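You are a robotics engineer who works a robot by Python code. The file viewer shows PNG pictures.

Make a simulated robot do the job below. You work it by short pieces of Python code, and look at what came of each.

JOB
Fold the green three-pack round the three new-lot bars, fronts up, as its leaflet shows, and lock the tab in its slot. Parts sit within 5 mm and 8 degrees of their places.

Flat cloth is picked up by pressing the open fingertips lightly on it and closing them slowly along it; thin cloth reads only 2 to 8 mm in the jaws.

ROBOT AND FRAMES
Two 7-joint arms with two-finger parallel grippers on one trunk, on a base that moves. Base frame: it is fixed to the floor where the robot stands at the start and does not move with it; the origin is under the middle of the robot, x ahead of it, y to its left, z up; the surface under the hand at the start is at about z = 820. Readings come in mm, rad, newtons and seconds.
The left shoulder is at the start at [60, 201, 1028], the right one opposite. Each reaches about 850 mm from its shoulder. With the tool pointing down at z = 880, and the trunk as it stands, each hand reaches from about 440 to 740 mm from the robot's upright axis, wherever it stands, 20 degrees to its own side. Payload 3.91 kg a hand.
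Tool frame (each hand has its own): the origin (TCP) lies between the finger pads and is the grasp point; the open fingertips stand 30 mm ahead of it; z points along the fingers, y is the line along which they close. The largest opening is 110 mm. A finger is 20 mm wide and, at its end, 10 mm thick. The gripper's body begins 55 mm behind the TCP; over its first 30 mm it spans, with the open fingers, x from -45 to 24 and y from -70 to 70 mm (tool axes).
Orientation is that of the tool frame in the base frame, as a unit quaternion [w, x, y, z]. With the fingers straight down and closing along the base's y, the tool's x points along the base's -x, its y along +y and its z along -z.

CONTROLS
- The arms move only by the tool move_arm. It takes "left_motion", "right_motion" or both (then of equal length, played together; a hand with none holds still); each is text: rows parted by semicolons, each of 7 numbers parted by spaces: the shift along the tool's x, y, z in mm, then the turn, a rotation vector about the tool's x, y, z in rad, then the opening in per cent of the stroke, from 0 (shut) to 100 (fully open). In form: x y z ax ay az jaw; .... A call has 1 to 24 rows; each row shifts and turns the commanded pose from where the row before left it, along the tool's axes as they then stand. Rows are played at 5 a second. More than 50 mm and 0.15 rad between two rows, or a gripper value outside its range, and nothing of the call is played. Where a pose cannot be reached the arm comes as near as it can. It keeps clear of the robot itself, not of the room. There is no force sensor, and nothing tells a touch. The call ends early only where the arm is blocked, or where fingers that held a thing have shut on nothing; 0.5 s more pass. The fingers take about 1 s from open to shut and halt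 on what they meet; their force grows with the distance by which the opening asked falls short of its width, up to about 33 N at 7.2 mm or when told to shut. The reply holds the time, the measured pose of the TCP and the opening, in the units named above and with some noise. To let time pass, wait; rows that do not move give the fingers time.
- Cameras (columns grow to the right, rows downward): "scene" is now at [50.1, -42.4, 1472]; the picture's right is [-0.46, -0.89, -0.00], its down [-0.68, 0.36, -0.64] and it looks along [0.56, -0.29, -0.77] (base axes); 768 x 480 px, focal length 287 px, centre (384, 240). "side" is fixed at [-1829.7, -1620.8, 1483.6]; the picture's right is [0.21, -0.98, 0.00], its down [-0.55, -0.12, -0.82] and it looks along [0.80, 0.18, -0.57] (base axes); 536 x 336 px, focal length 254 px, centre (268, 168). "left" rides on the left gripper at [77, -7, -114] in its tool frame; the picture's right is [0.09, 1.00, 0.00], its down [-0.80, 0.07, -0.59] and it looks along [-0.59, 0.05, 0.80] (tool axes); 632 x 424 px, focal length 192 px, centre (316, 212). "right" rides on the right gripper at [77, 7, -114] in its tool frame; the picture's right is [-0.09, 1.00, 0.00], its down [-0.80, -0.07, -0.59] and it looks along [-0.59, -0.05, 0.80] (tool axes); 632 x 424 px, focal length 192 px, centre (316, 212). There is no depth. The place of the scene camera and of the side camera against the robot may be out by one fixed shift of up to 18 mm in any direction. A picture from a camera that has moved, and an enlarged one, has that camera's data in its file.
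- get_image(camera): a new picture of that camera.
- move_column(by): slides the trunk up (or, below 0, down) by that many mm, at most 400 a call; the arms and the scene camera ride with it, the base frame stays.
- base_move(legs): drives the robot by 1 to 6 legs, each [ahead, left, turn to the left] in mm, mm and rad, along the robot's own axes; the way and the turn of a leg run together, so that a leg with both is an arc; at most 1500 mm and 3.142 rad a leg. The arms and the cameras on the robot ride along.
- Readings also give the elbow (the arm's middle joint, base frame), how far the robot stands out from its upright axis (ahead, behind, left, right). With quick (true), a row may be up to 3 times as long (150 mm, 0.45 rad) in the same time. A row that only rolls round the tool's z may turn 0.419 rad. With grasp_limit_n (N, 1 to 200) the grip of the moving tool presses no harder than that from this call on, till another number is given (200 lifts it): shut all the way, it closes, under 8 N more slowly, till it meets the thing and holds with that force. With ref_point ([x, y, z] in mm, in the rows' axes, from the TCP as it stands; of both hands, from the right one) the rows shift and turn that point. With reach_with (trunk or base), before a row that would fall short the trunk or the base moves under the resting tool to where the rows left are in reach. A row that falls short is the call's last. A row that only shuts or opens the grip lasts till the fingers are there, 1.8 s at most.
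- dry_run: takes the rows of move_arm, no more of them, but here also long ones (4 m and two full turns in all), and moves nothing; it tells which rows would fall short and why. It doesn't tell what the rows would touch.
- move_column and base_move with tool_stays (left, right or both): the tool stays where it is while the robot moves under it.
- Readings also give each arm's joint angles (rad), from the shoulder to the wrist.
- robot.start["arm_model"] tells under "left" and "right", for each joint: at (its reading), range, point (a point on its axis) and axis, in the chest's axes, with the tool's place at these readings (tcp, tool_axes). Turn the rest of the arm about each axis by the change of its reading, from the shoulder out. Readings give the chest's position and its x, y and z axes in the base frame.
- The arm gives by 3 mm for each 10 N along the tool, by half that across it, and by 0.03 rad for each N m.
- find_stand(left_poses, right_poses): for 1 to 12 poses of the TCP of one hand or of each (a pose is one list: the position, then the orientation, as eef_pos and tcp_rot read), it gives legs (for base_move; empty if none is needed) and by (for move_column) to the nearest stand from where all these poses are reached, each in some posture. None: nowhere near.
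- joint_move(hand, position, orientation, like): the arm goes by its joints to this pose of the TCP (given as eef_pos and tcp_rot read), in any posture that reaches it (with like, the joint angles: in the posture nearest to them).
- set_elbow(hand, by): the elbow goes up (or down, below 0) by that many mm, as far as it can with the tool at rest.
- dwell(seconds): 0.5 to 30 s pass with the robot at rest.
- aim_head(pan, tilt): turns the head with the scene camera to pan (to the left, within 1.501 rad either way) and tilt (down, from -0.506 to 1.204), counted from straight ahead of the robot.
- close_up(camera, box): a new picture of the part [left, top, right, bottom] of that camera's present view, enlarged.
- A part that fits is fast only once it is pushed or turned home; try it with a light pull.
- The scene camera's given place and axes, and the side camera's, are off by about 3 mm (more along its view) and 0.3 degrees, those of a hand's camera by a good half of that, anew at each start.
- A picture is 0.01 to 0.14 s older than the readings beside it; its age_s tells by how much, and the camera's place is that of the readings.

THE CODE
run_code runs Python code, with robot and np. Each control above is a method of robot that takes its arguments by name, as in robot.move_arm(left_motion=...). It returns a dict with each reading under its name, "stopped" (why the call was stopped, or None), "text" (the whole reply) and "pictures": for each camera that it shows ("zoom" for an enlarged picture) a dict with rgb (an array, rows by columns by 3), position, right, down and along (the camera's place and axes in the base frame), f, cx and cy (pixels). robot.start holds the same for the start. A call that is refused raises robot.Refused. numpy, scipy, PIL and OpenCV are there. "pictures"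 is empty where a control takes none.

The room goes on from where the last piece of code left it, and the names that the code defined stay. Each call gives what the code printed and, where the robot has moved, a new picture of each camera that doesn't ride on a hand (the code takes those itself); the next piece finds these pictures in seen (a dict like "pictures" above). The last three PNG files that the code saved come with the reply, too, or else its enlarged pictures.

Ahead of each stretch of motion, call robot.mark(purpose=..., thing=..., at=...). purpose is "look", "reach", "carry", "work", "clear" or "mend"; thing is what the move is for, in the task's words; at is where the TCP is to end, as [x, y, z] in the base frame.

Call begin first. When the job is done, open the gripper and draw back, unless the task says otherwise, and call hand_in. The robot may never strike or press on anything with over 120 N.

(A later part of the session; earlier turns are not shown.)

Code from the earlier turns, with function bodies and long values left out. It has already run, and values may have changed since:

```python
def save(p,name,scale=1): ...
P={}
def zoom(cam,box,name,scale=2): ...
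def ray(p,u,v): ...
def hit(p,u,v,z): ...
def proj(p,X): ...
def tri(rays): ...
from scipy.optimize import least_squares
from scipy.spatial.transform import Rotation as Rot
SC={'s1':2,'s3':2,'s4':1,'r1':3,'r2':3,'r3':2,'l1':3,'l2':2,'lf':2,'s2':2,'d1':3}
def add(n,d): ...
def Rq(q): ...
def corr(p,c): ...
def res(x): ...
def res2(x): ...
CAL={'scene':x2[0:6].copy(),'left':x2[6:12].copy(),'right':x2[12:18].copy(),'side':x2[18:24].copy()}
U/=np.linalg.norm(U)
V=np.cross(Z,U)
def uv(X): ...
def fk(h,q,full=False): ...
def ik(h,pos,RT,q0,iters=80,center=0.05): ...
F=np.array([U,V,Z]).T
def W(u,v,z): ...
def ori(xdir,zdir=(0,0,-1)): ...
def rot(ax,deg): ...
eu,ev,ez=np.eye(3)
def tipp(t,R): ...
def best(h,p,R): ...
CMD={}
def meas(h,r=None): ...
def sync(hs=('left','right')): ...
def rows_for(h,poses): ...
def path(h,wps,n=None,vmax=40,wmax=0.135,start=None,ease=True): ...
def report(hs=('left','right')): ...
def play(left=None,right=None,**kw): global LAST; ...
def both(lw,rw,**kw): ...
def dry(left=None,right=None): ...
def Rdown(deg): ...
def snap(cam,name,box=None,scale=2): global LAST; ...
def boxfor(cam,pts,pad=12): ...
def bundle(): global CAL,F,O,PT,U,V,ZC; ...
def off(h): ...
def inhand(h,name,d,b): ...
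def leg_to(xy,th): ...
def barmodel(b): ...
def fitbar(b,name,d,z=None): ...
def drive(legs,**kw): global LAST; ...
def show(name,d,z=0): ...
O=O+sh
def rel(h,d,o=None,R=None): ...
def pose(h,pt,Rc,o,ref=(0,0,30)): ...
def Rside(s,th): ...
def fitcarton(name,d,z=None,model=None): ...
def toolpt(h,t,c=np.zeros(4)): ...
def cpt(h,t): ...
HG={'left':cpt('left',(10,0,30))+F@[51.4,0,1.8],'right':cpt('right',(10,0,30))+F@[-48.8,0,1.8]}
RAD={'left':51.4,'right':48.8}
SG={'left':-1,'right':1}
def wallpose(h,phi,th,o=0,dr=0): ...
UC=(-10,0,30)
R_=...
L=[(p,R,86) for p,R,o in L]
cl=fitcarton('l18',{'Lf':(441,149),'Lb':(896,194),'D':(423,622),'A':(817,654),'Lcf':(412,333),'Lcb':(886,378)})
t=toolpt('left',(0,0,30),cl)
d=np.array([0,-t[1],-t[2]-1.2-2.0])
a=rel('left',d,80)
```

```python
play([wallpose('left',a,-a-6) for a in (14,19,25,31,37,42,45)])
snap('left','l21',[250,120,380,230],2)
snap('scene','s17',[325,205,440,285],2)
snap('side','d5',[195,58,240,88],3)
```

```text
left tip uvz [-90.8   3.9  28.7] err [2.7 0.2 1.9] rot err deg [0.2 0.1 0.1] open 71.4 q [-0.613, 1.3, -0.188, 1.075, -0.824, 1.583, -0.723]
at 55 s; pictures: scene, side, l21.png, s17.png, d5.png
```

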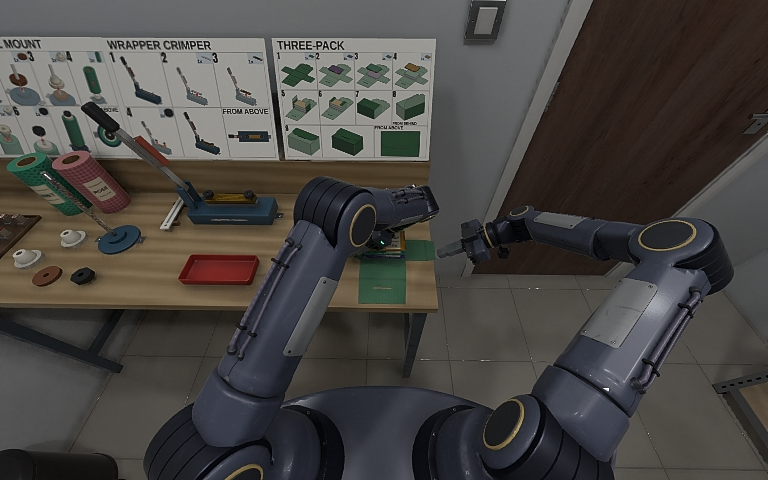

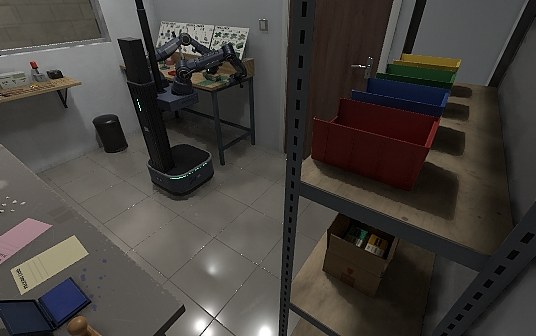

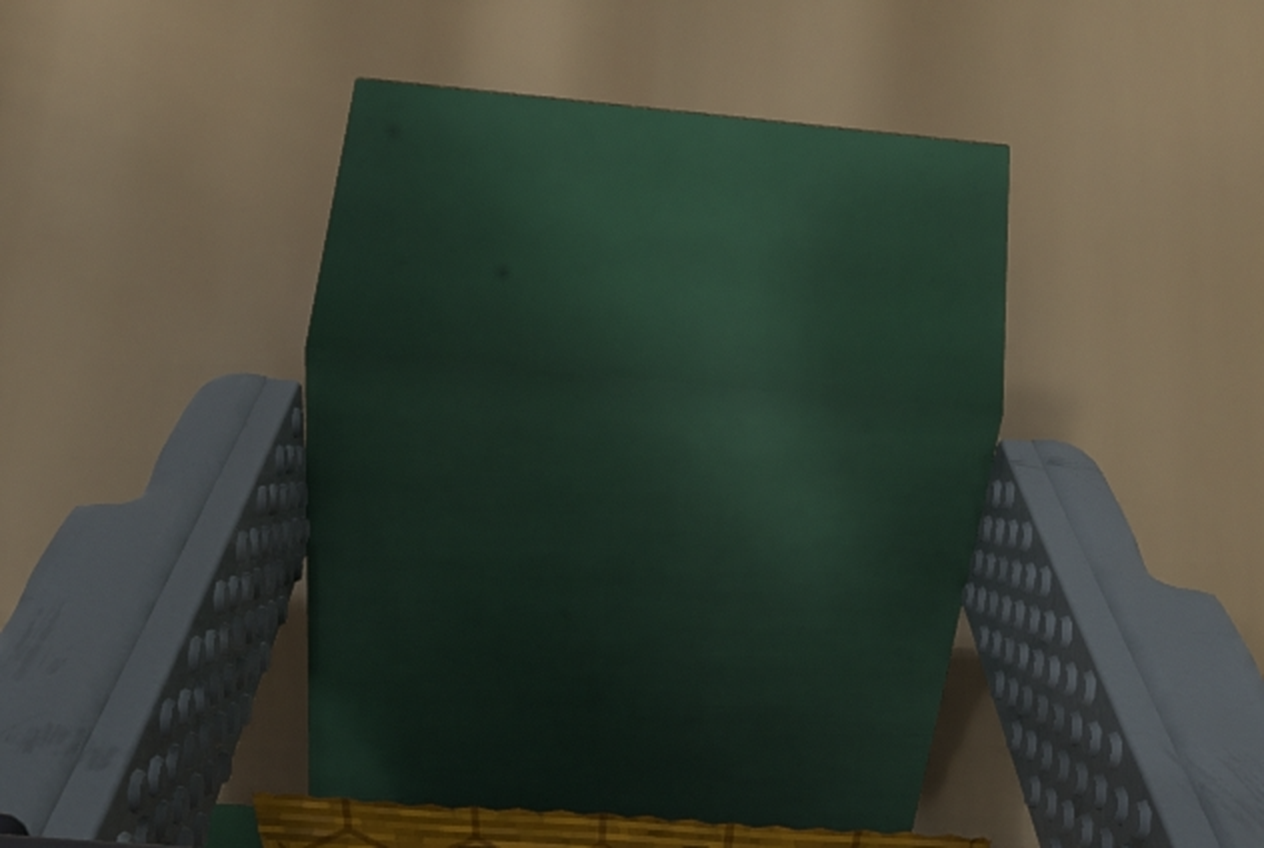

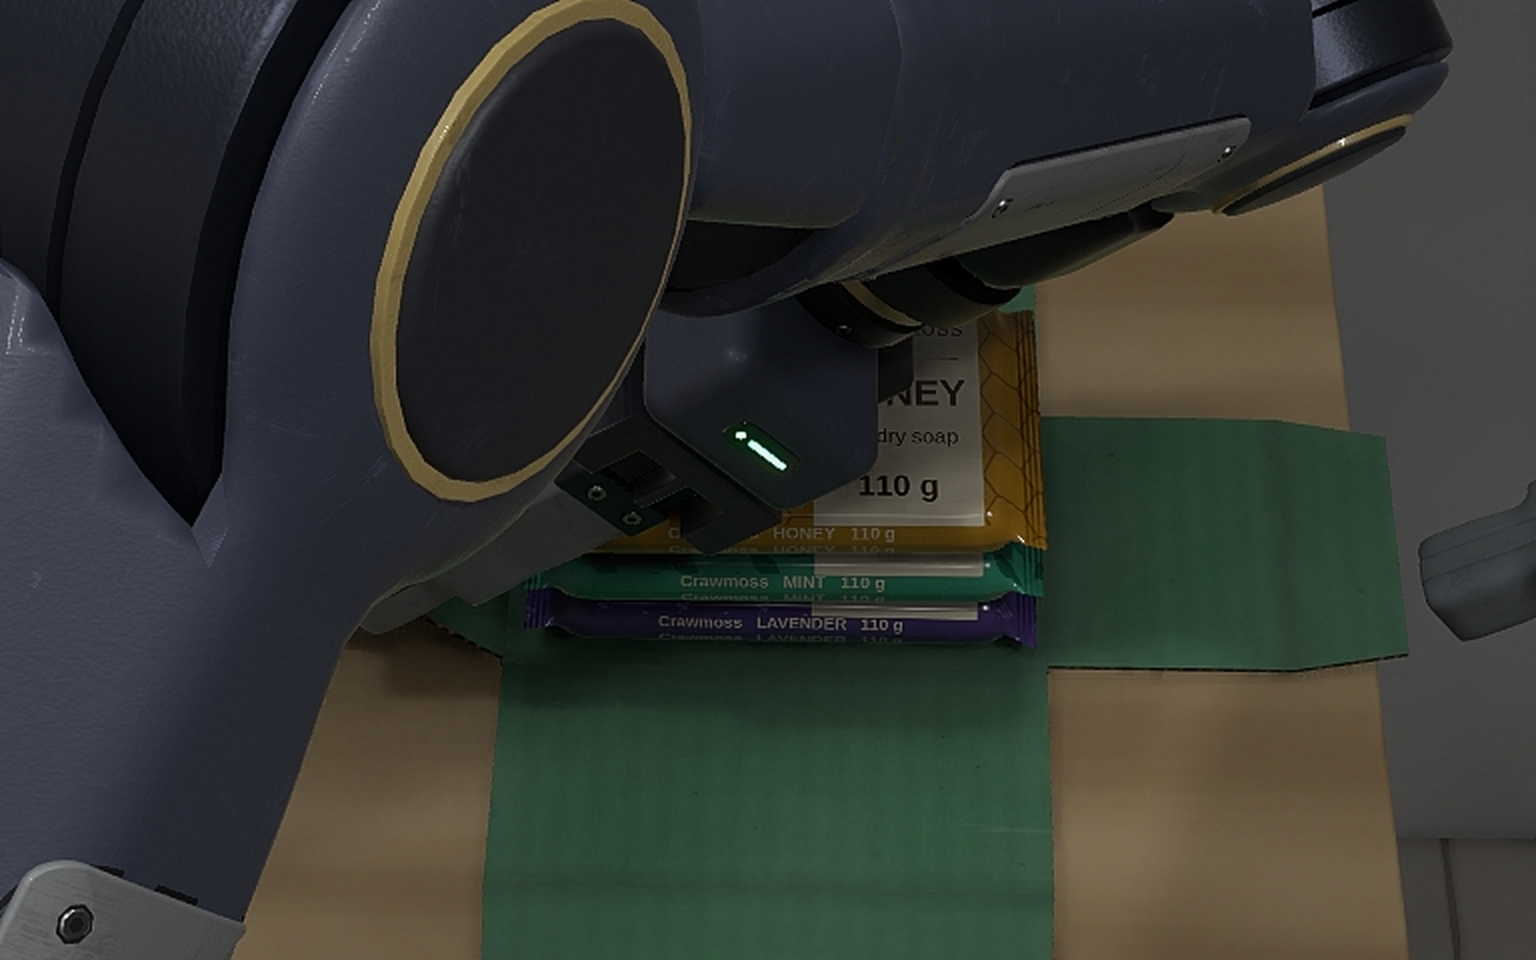

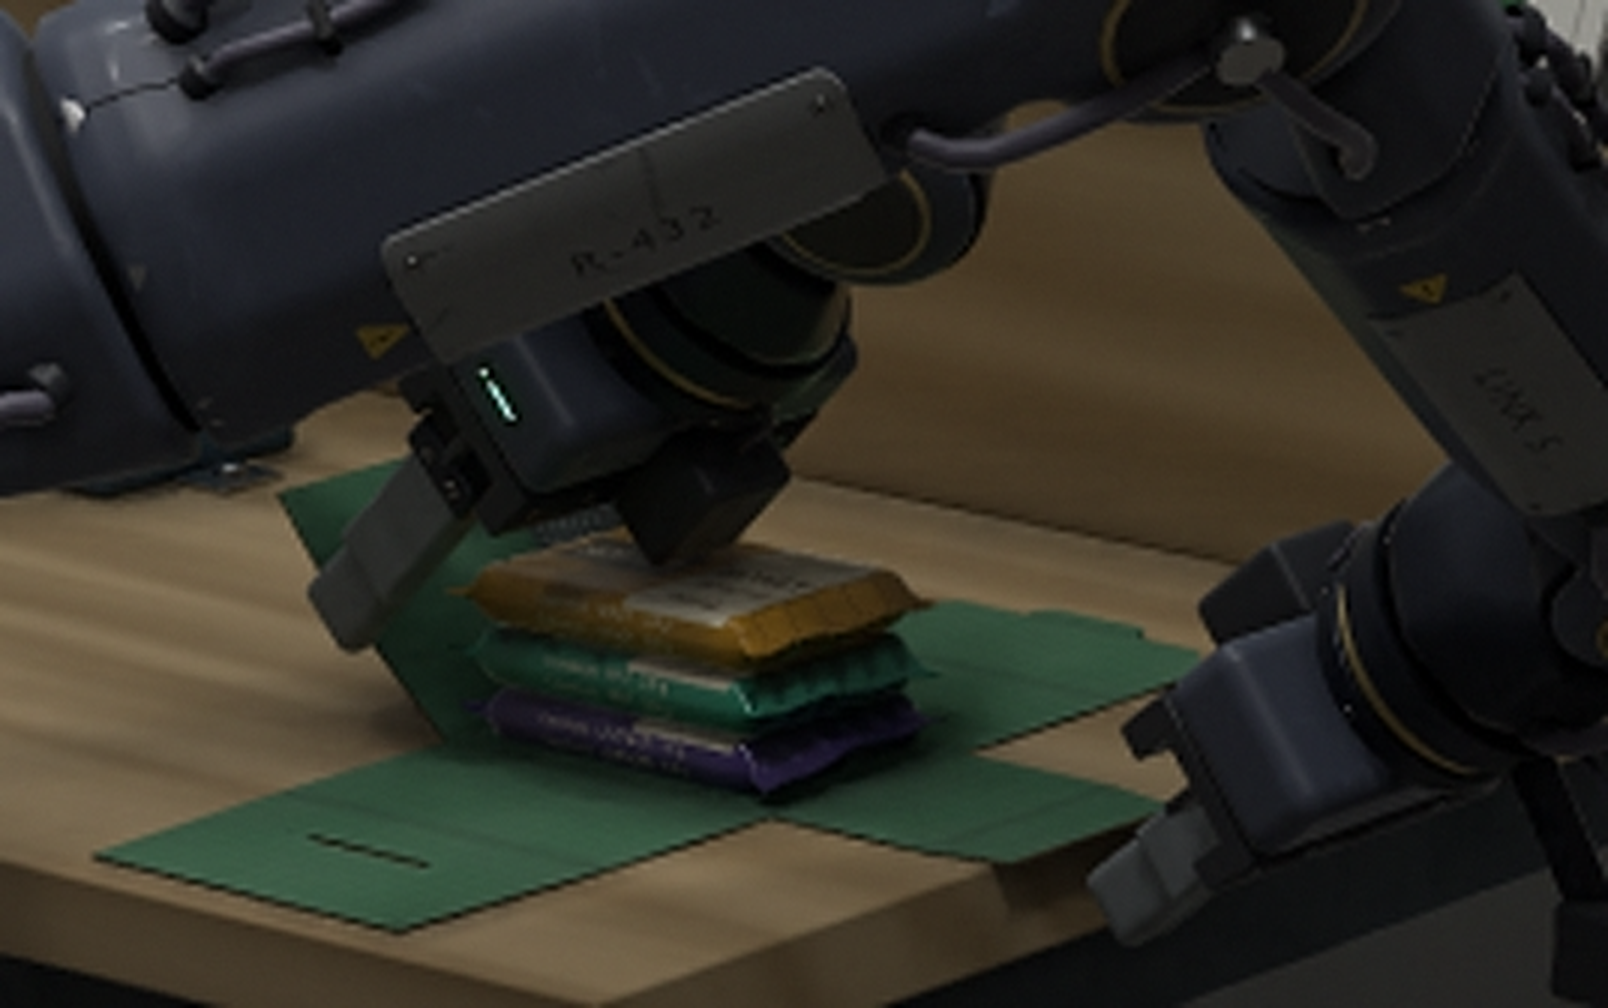

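```python
play([rel('left',(0,0,0),92)])
snap('left','l22',[250,120,380,230],2)
snap('side','d6',[195,58,240,88],3)
```

```text
left tip uvz [-90.3   3.7  28.3] err [3.1 0.1 1.4] rot err deg [0.1 0.2 0.1] open 91.4 q [-0.613, 1.302, -0.19, 1.073, -0.824, 1.585, -0.723]
at 55 s; pictures: scene, side, l22.png, d6.png
```

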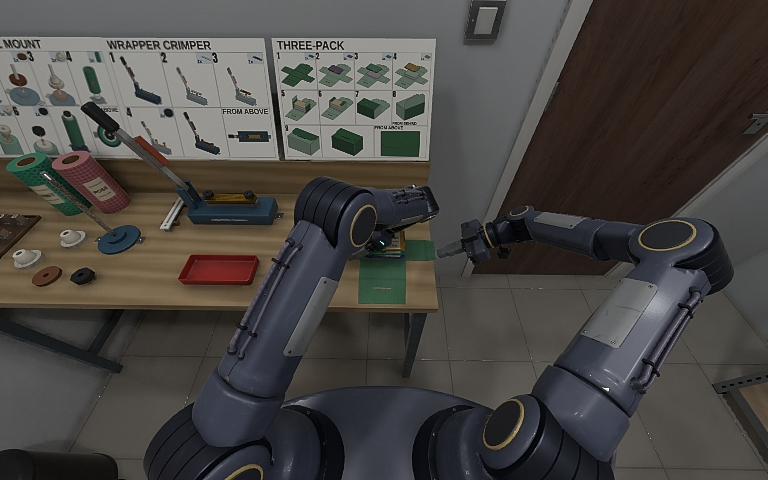

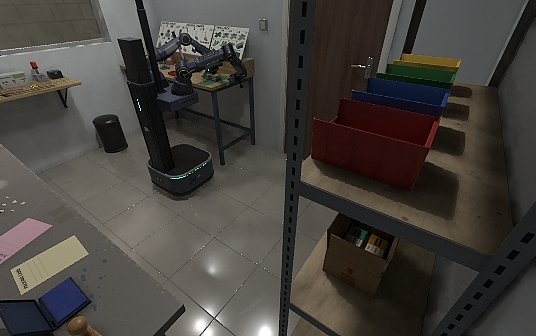

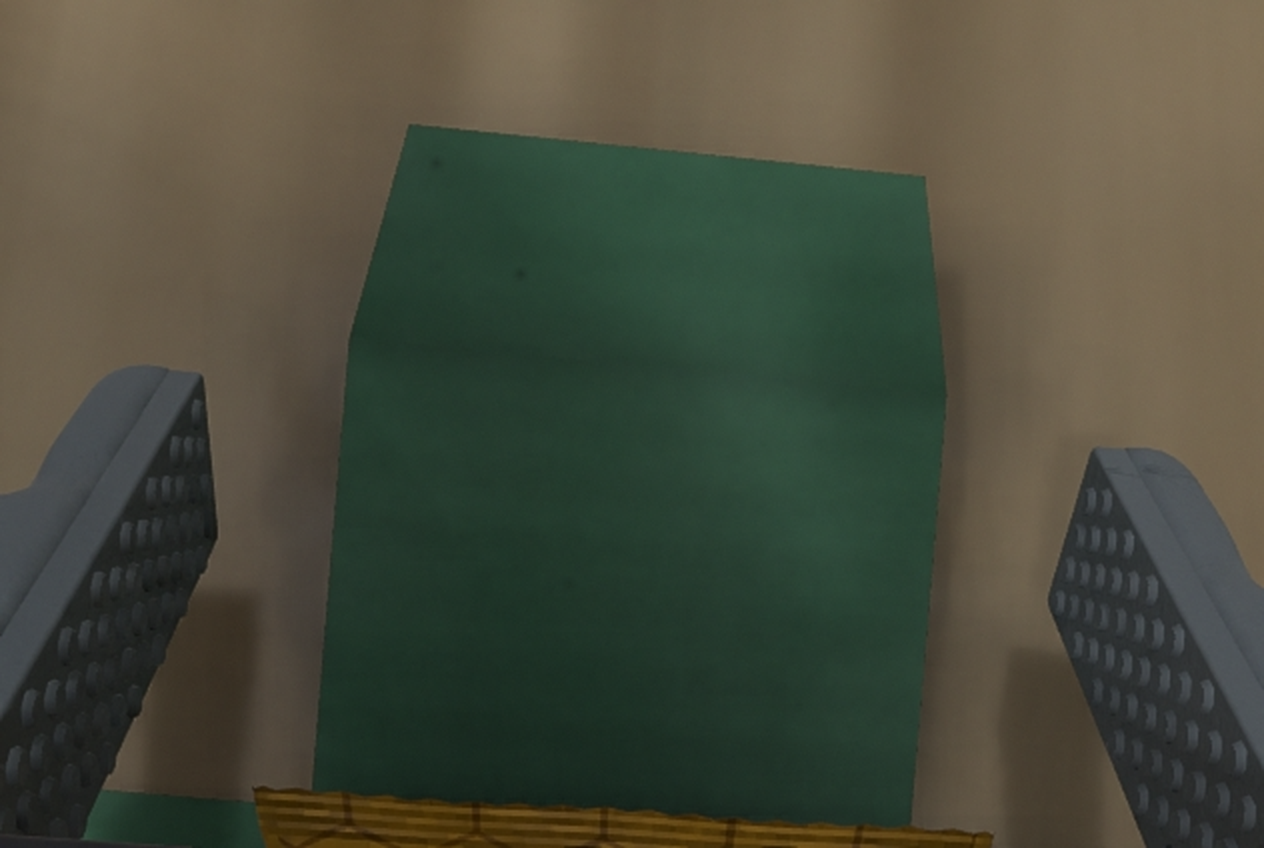

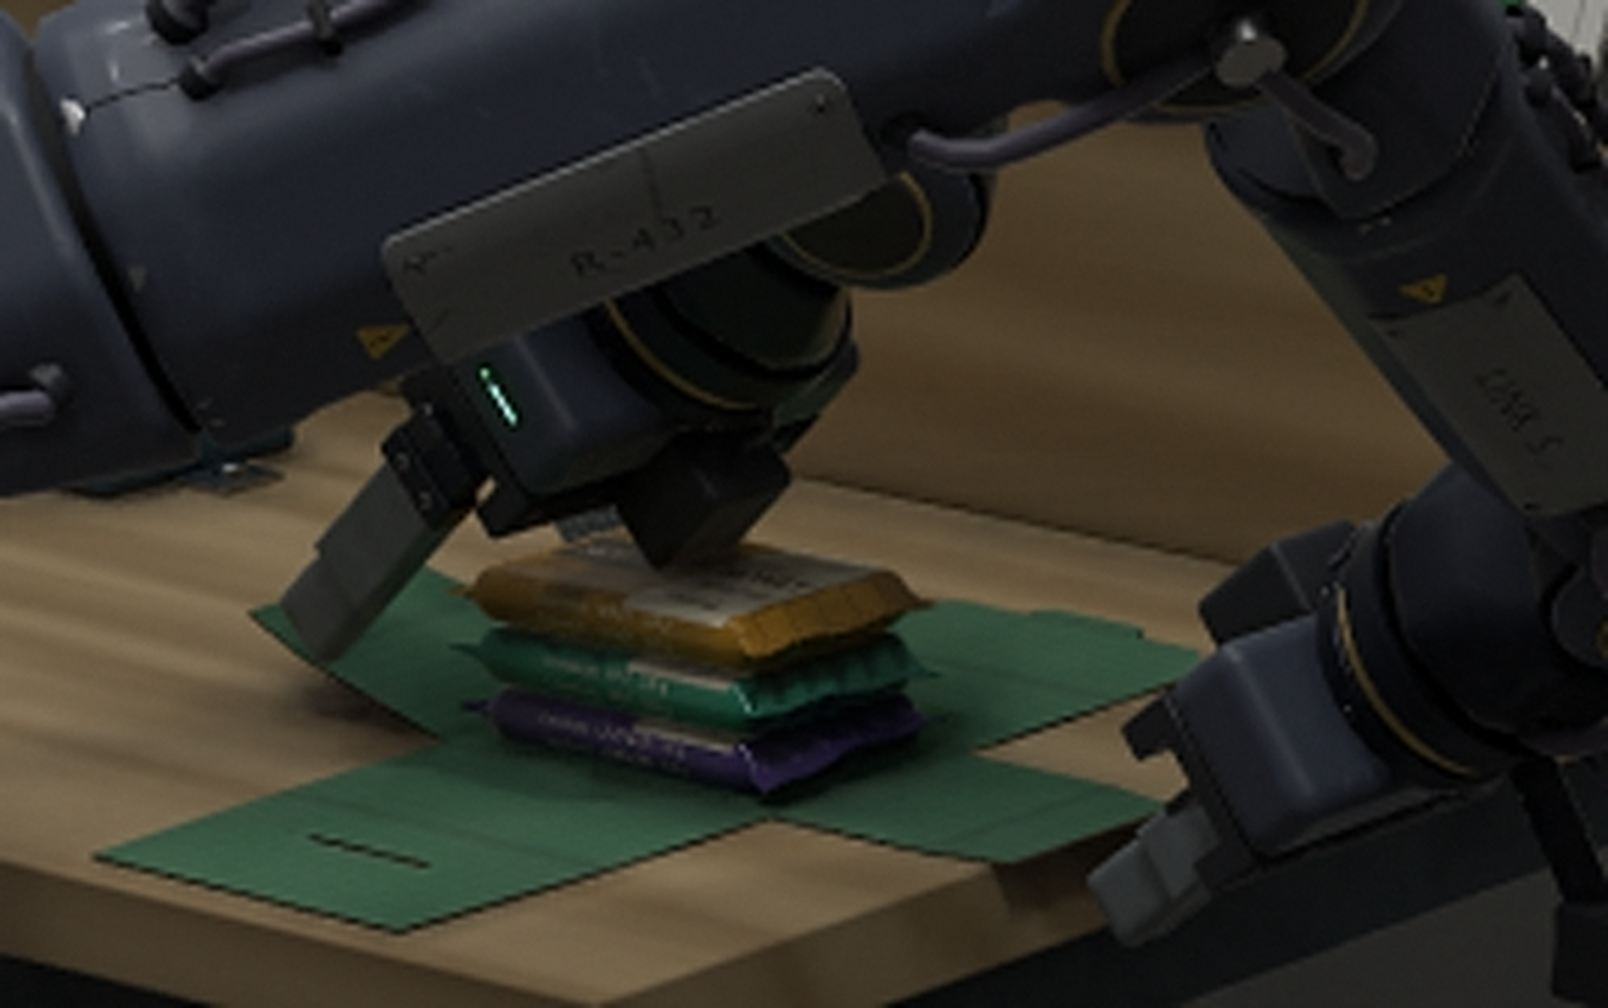

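```python
OT,FT=O.copy(),F.copy()
CH={'L':(-eu,62.2,[(56,36.2,36.2),(25.3,36.2,31.2)]),'R':(eu,62.2,[(56,36.2,36.2),(25.3,36.2,31.2)]),
    'F':(-ev,37.2,[(58.8,61.6,61.6),(68.8,61.6,57.4)]),'K':(ev,37.2,[(59.3,61.6,61.6),(50.5,61.6,45.2),(8.6,21.2,16.8)])}
def kp(name,A):
    # name: (chain, panel, distance along panel or None for its end, lateral coordinate)
    c,i,r,lat=name
    if c=='b': return np.array([r,lat,0.])
    d,h0,ps=CH[c];p=d*h0+[0,0,-0.3];a=0
    for j in range(i+1):
        a+=np.radians(A.get(c+str(j+1),0));l=ps[j][0] if (j<i or r is None) else r
        p=p+l*(np.cos(a)*d+np.sin(a)*ez)
    return p+lat*(ev if c in 'LR' else eu)
KN={'A':('b',0,-61.8,36.3),'B':('b',0,61.8,36.3),'C':('b',0,61.8,-36.3),'D':('b',0,-61.8,-36.3),
 'Fl':('F',1,None,-57.4),'Fr':('F',1,None,57.4),'Fcl':('F',0,None,-61.6),'Fcr':('F',0,None,61.6),'slotL':('F',1,25.5,-22.4),'slotR':('F',1,25.5,22.4),
 'Kcl':('K',0,None,-61.6),'Kcr':('K',0,None,61.6),'Kl1':('K',1,34.2,-61.5),'Kr1':('K',1,34.2,61.5),'Kl2':('K',1,None,-45.2),'Kr2':('K',1,None,45.2),
 'Tl0':('K',1,None,-21.2),'Tr0':('K',1,None,21.2),'Tl':('K',2,None,-16.8),'Tr':('K',2,None,16.8)}
for c in 'LR': KN.update({c+'cf':(c,0,None,-36.2),c+'cb':(c,0,None,36.2),c+'f':(c,1,None,-31.2),c+'b':(c,1,None,31.2)})
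ANG={}
def fitall(views,free,verbose=True):
    """views: {picture:{point:(u,v)}}; the first picture fixes the pose, the others get a small shift of their own"""
    N=list(views);Q={n:corr(P[n],CAL[P[n]['cam']]) for n in N}
    def res(x):
        A=dict(ANG);A.update(zip(free,x[3:3+len(free)]));sh=x[3+len(free):].reshape(-1,3);r=[]
        for i,n in enumerate(N):
            M=np.array([kp(KN[k],A) for k in views[n]]);X=O+(M@rot(ez,x[2]).T+[x[0],x[1],0]+sh[i])@F.T
            r+=[(proj(Q[n],X)*SC[n]-np.array(list(views[n].values()))).ravel()/2.5,sh[i]/(0.3 if P[n]['cam']=='scene' else 1.2 if P[n]['cam']!='side' else 3)]
        return np.concatenate(r+[x[:3]/[20,20,10]])
    s=least_squares(res,np.r_[0,0,0,[ANG.get(k,0) for k in free],np.zeros(3*len(N))]);x=s.x
    ANG.update(zip(free,map(float,x[3:3+len(free)])))
    print('pose',x[:3].round(2).tolist(),{k:round(ANG[k],1) for k in free},'shifts',x[3+len(free):].reshape(-1,3).round(1).tolist(),'rms',np.sqrt(np.mean(s.fun**2)).round(2))
    return x[:3],{n:np.r_[x[3+len(free):].reshape(-1,3)[i]+[x[0],x[1],0],x[2]] for i,n in enumerate(N)}
def moveframe(x):
    global O,F,U,V
    O=O+F@[x[0],x[1],0];F=F@rot(ez,x[2]);U,V=F[:,0],F[:,1]
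    print('carton on table',FT.T@(O-OT),np.degrees(Rot.from_matrix(FT.T@F).as_rotvec()[2]).round(2))
v17={'C':(1048,666),'D':(502,657),'Rf':(1408,653),'Rb':(1385,437),'Rcf':(1299,668),'Rcb':(1276,421)}
fitall({'s17':v17,'l21':{'Lf':(356,79),'Lb':(1010,146),'Lcf':(307,345),'Lcb':(1003,415)},'d5':{'Lf':(278,495),'D':(440,744),'Fl':(94,856),'Fr':(402,930),'C':(768,816),'Rf':(1008,863),'B':(972,749)}},['L1','L2'])
x,_=fitall({'s17':v17,'l22':{'Lf':(409,124),'Lb':(925,177),'Lcf':(349,342),'Lcb':(946,393)},'d6':{'Lf':(248,611),'D':(440,744),'Fl':(94,856),'Fr':(402,930),'C':(768,816),'Rf':(1008,863),'B':(972,749)}},['L1','L2'])
moveframe(x)
show('s17',{'edge1':(1349,425),'edge2':(1376,665),'flap':(1396,540)},z=-1)
```

```text
pose [2.6, 3.94, -0.46] {'L1': 42.6, 'L2': -1.2} shifts [[0.0, -0.0, -0.0], [-0.0, 0.6, -0.5], [-1.2, -1.5, 0.9]] rms 0.9
pose [2.56, 3.8, -0.31] {'L1': 13.4, 'L2': 6.6} shifts [[0.0, -0.1, -0.0], [-0.2, 1.1, 0.7], [-1.2, -1.6, 0.9]] rms 0.85
carton on table [2.6 3.8 0. ] -0.31
edge1 [135.6  35.2  -1. ] 
edge2 [136.1 -34.2  -1. ] 
flap [143.7   1.1  -1. ]
at 55 s; pictures: none, as the robot has not moved
```

```python
snap('left','l23',[250,120,380,230],2)
snap('side','d7',[195,58,240,88],3)
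```

```text
at 55 s; pictures: l23.png, d7.png
```

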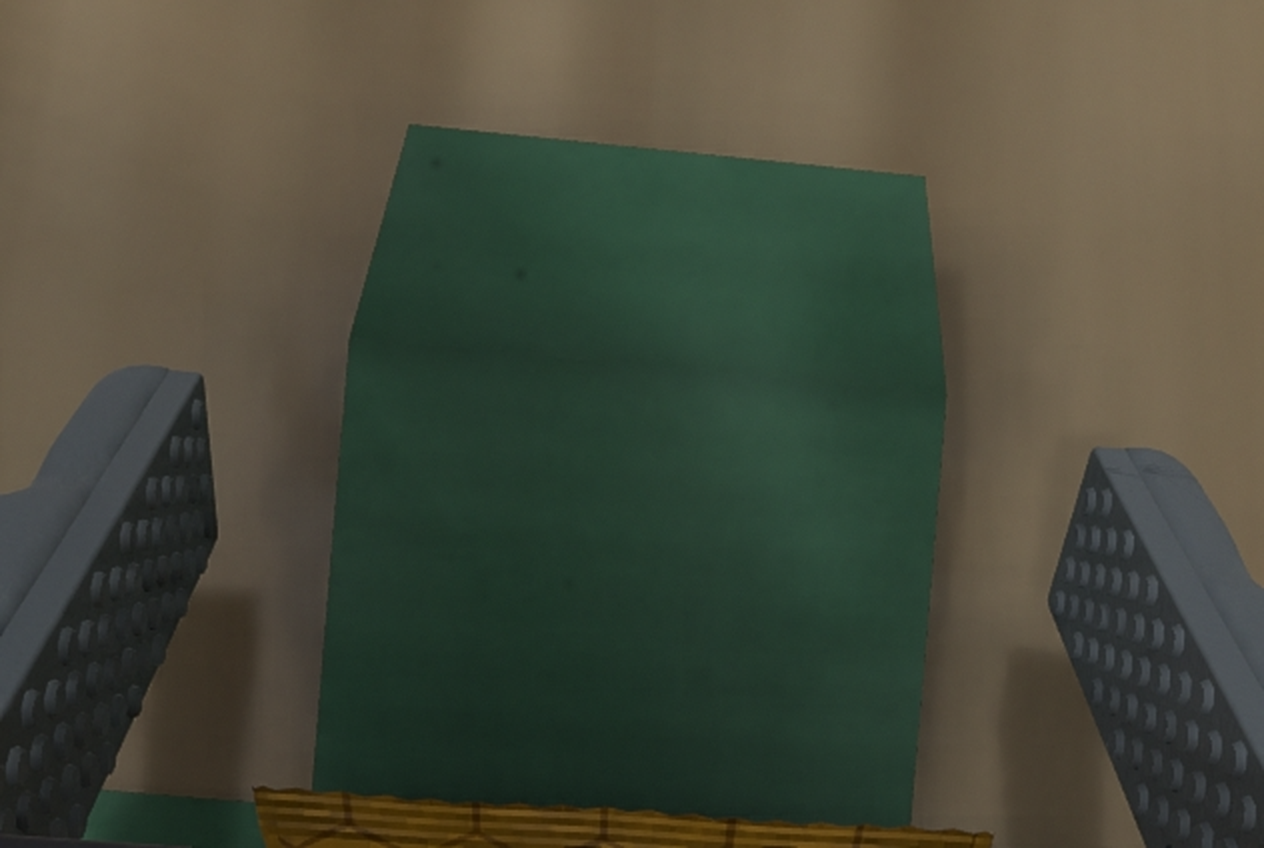

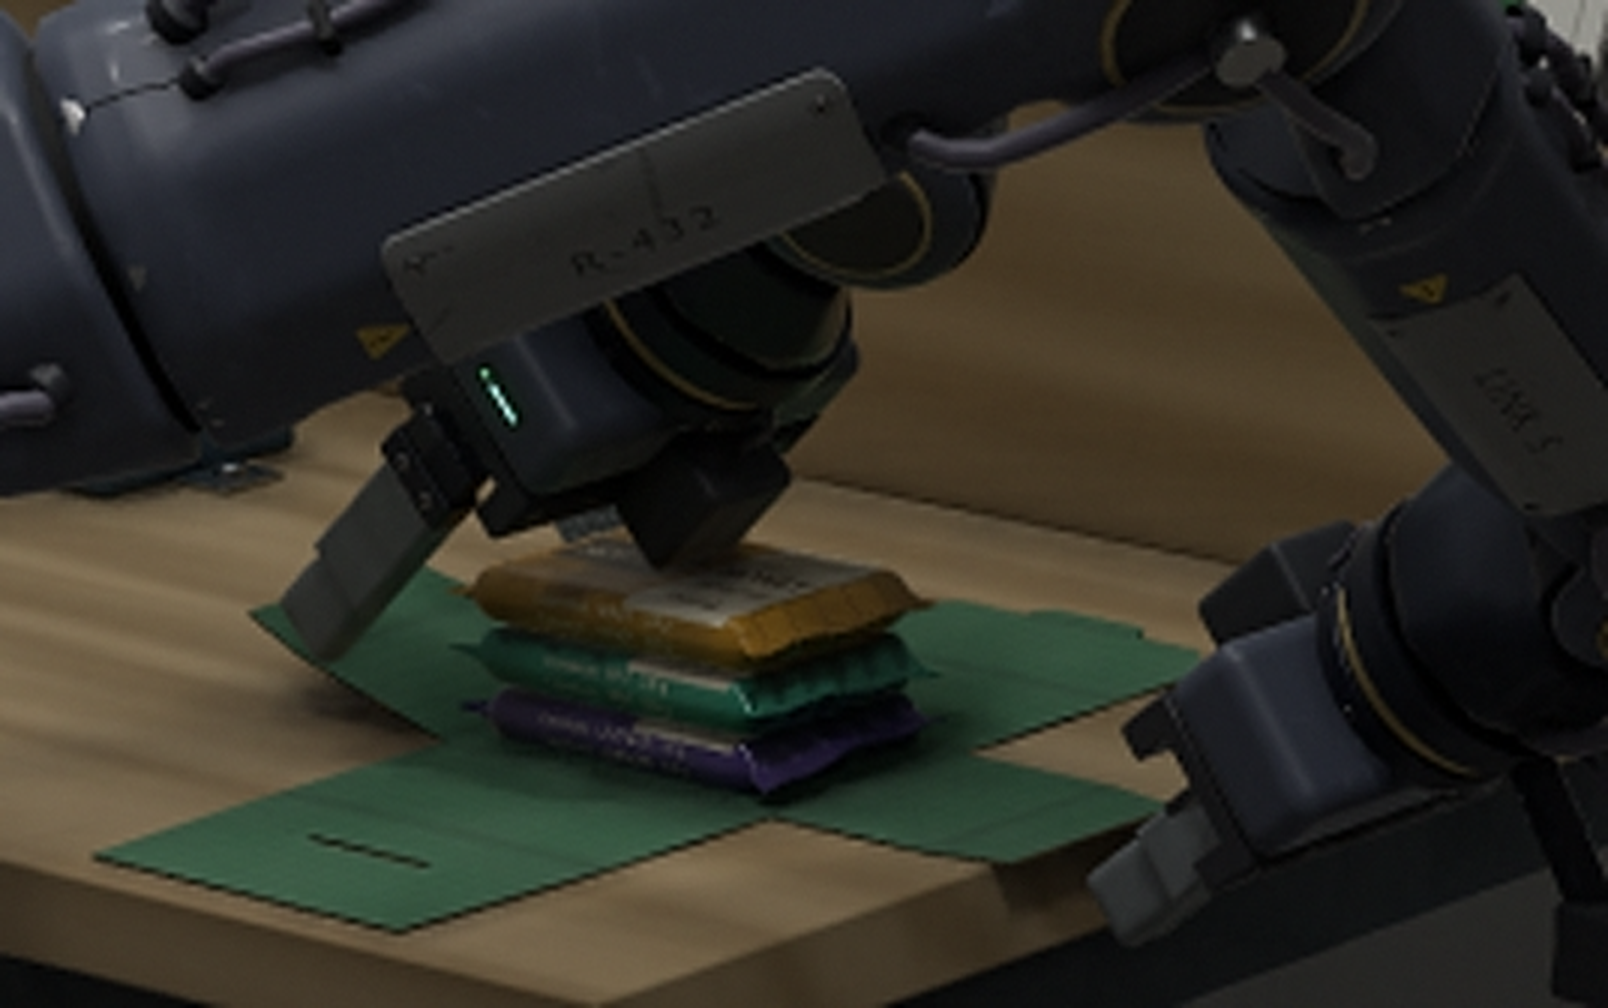

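```python
BIAS={'left':np.array([0.3,-1.0,0.6]),'right':np.array([0.8,0.3,0.8])}
robot.mark(purpose='reach',thing='undersides of the side flaps',at=[float(a) for a in W(-164,0,31)])
L=path('left',[pose('left',(-112,0,42),Rside(-1,-15),0),pose('left',(-148,0,36),Rside(-1,22),0,UC),pose('left',(-151,0,18),Rside(-1,38),0,UC),pose('left',(-140,0,14.5),Rside(-1,40),0,UC)],vmax=12)
R_=path('right',[pose('right',(141,0,-7.5),Rside(1,55),0,UC)],n=5)
play(L,[CMD['right']]*(len(L)-5)+R_)
snap('scene','s18',[322,205,446,285],2)
snap('left','l24',[230,130,400,240],2)
snap('right','r13',[230,130,400,240],2)
```

```text
left tip uvz [-147.1    1.5    8.3] err [0.8 0.5 0.7] rot err deg [-0.  -0.2 -0.2] open 23.5 q [0.489, 0.913, 0.492, 1.445, -0.051, 0.915, -1.716]
right tip uvz [146.5  -1.5 -18.2] err [ 0.6 -1.3 -1.7] rot err deg [-0.1  0.2 -0.3] open 0.1 q [0.649, 1.033, 0.503, 1.407, 0.19, 0.967, -2.009]
at 60 s; pictures: scene, side, s18.png, l24.png, r13.png
```

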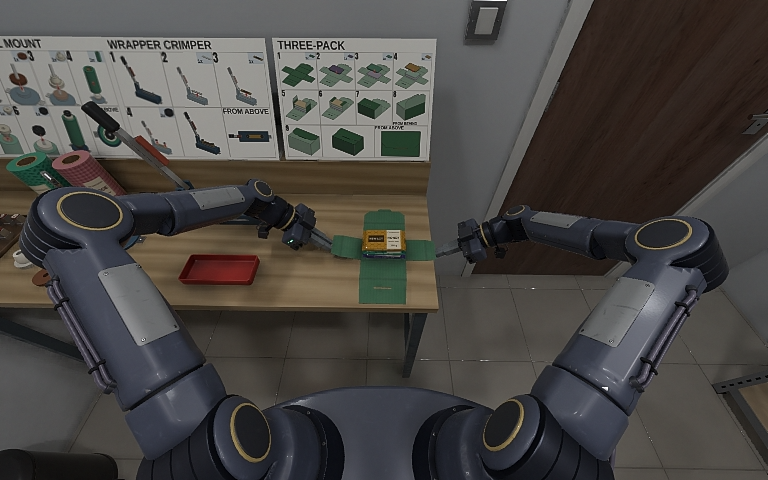

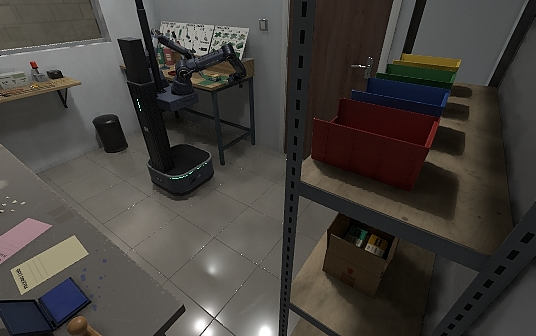

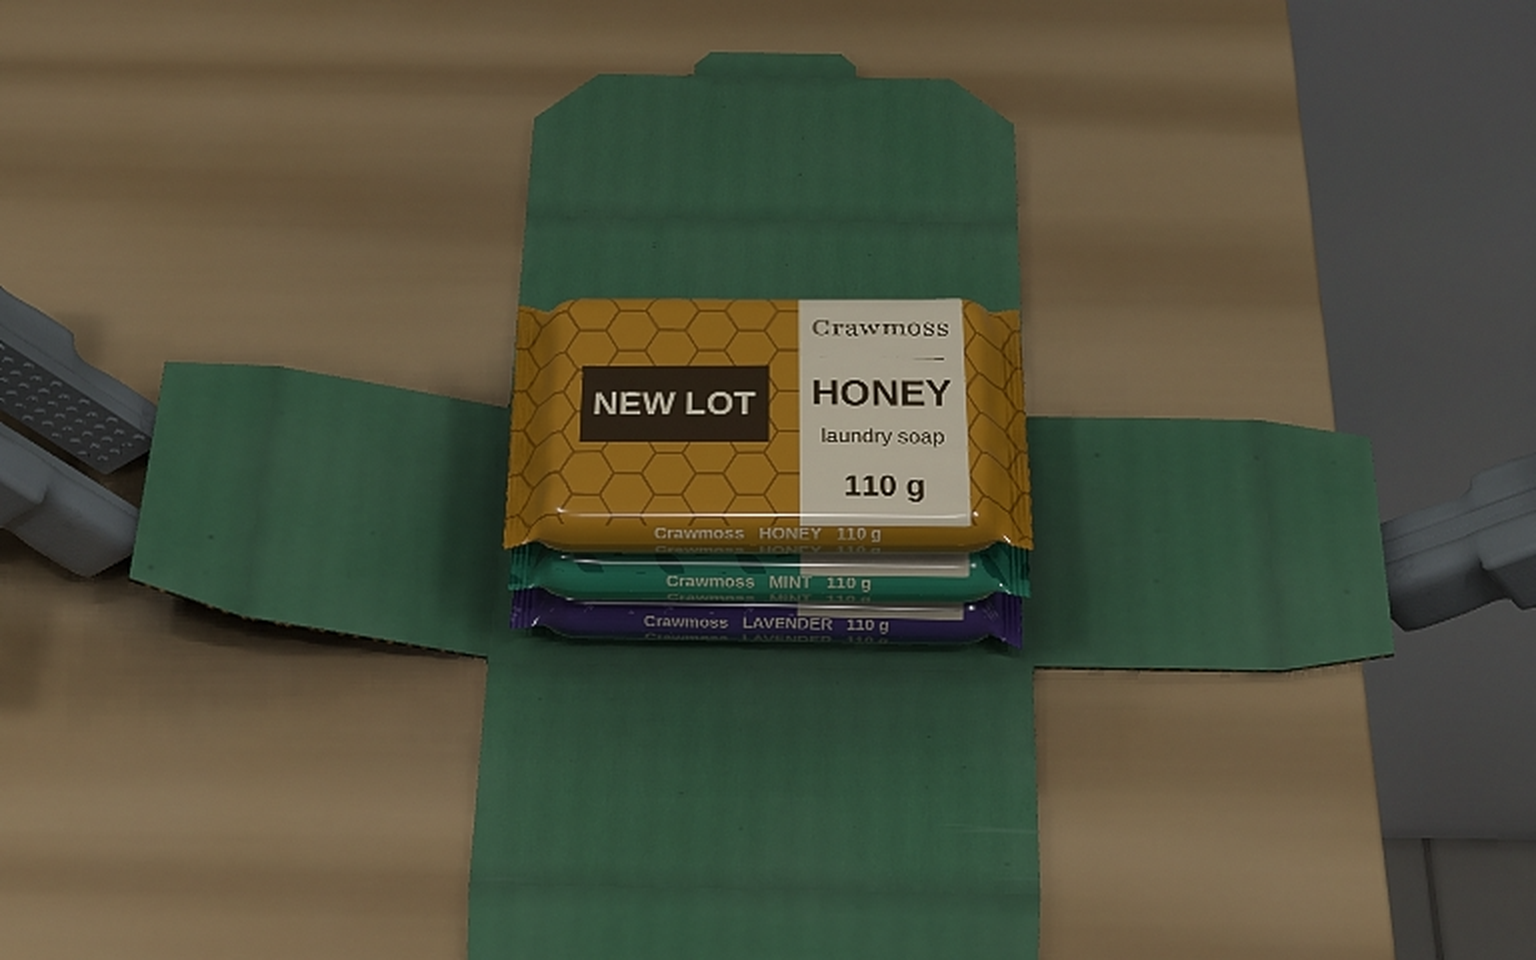

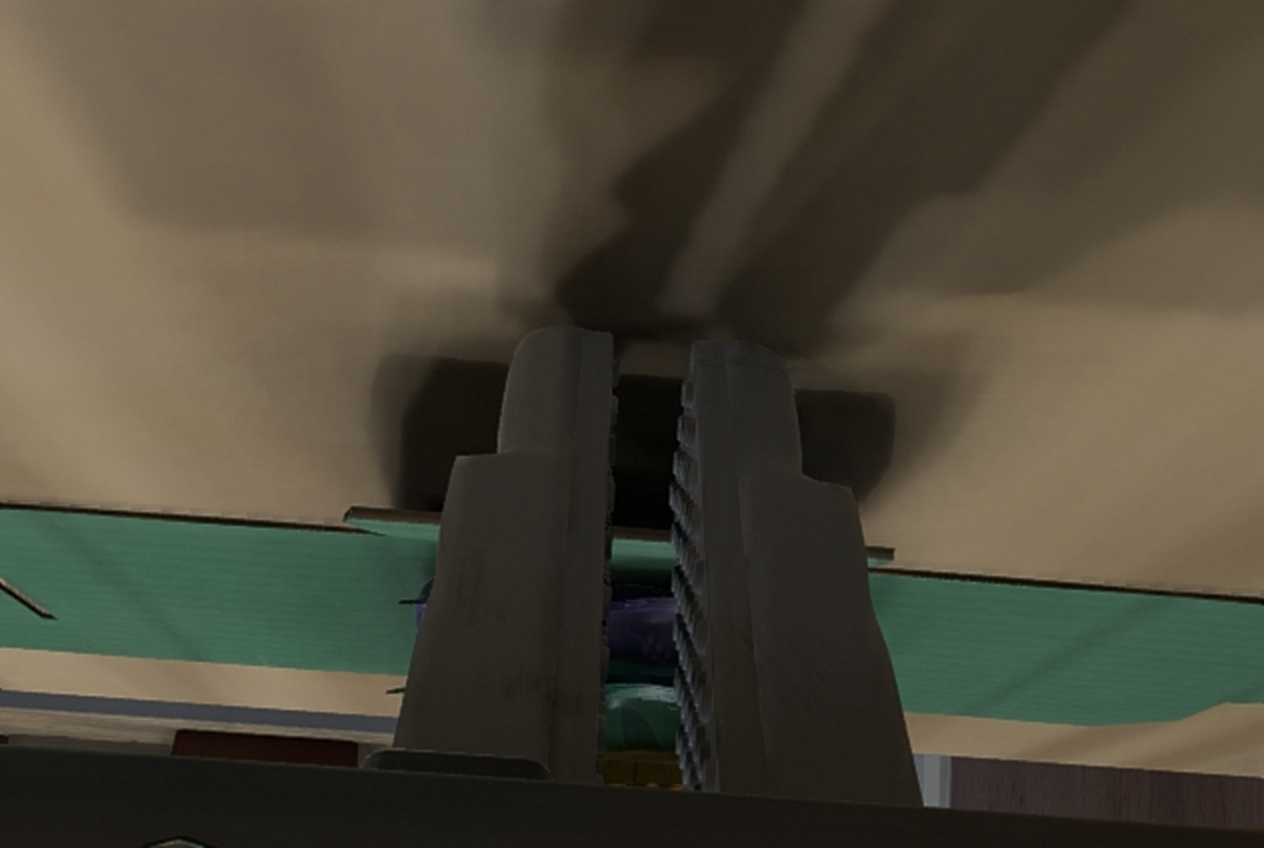

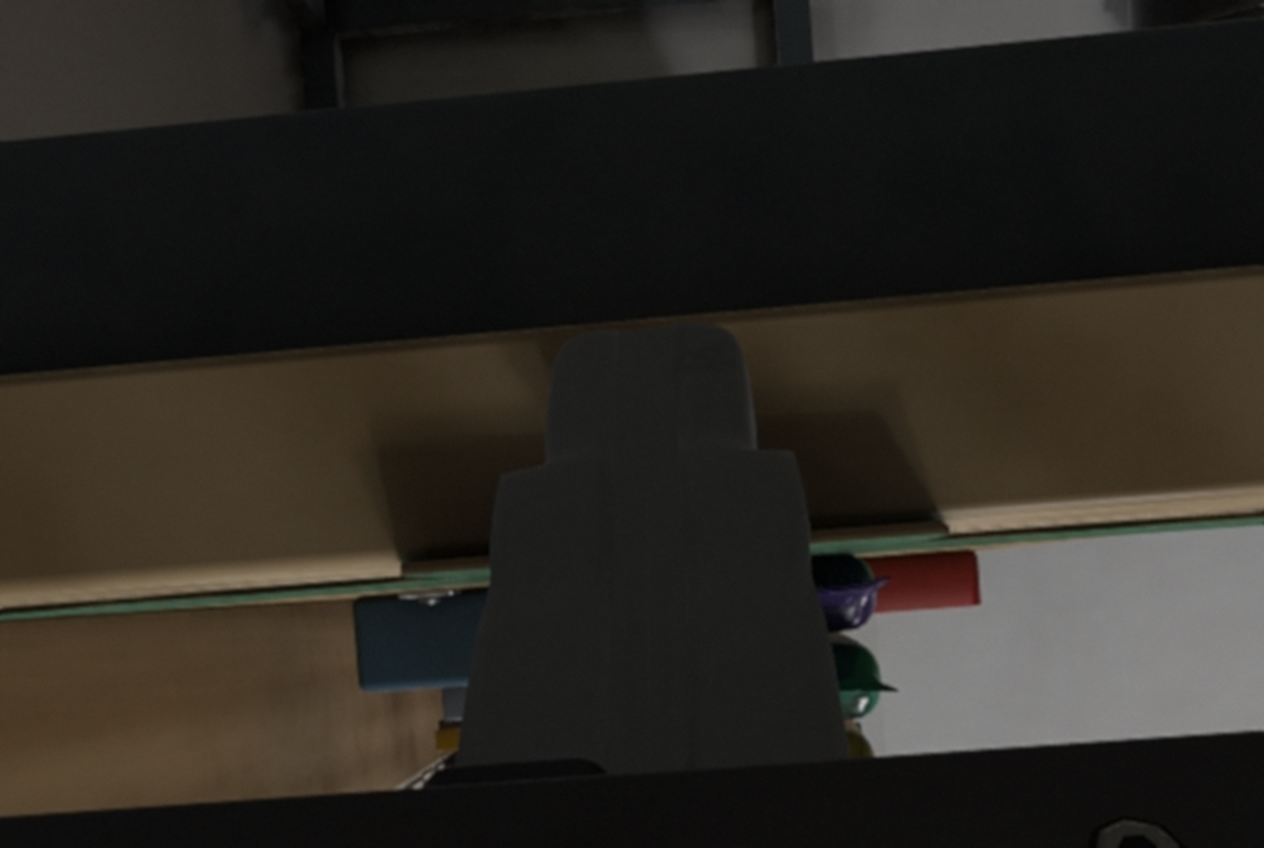

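```python
def pol(h,phi,r,th,o=0,v=0):
    s=SG[h];return pose(h,(s*(62.2+r*np.cos(np.radians(phi))),v,r*np.sin(np.radians(phi))),Rside(s,th),o,UC)
robot.mark(purpose='work',thing='side walls of the three-pack',at=[float(a) for a in W(-85,0,63)])
pl=[(11.5,76,40),(13,75,40),(16,74.5,41),(20,74,42),(25,73,44),(31,72,46),(37,70,48),(43,67,50),(49,64,50),(55,60,50)]
pr=[(-4,77.5,55),(0,76.5,55),(6,75.5,55),(13,74.5,55),(20,73,54),(27,71.5,53),(34,69.5,52),(41,67,51),(48,64,50),(55,60,50)]
play([pol('left',*a) for a in pl],[pol('right',*a) for a in pr])
snap('scene','s19',[322,205,446,285],2)
snap('side','d8',[195,58,240,88],3)
```

```text
left tip uvz [-104.4   -0.9   42.2] err [-1.  -1.8  1.4] rot err deg [-0.1  0.3 -0.3] open 0.0 q [0.518, 0.934, 0.597, 1.461, 0.054, 0.922, -1.737]
right tip uvz [101.3  -1.6  41.6] err [-0.9 -1.3  0.9] rot err deg [-0.2  0.1 -0.3] open 0.1 q [0.506, 0.878, 0.499, 1.503, 0.183, 0.902, -1.829]
at 62 s; pictures: scene, side, s19.png, d8.png
```

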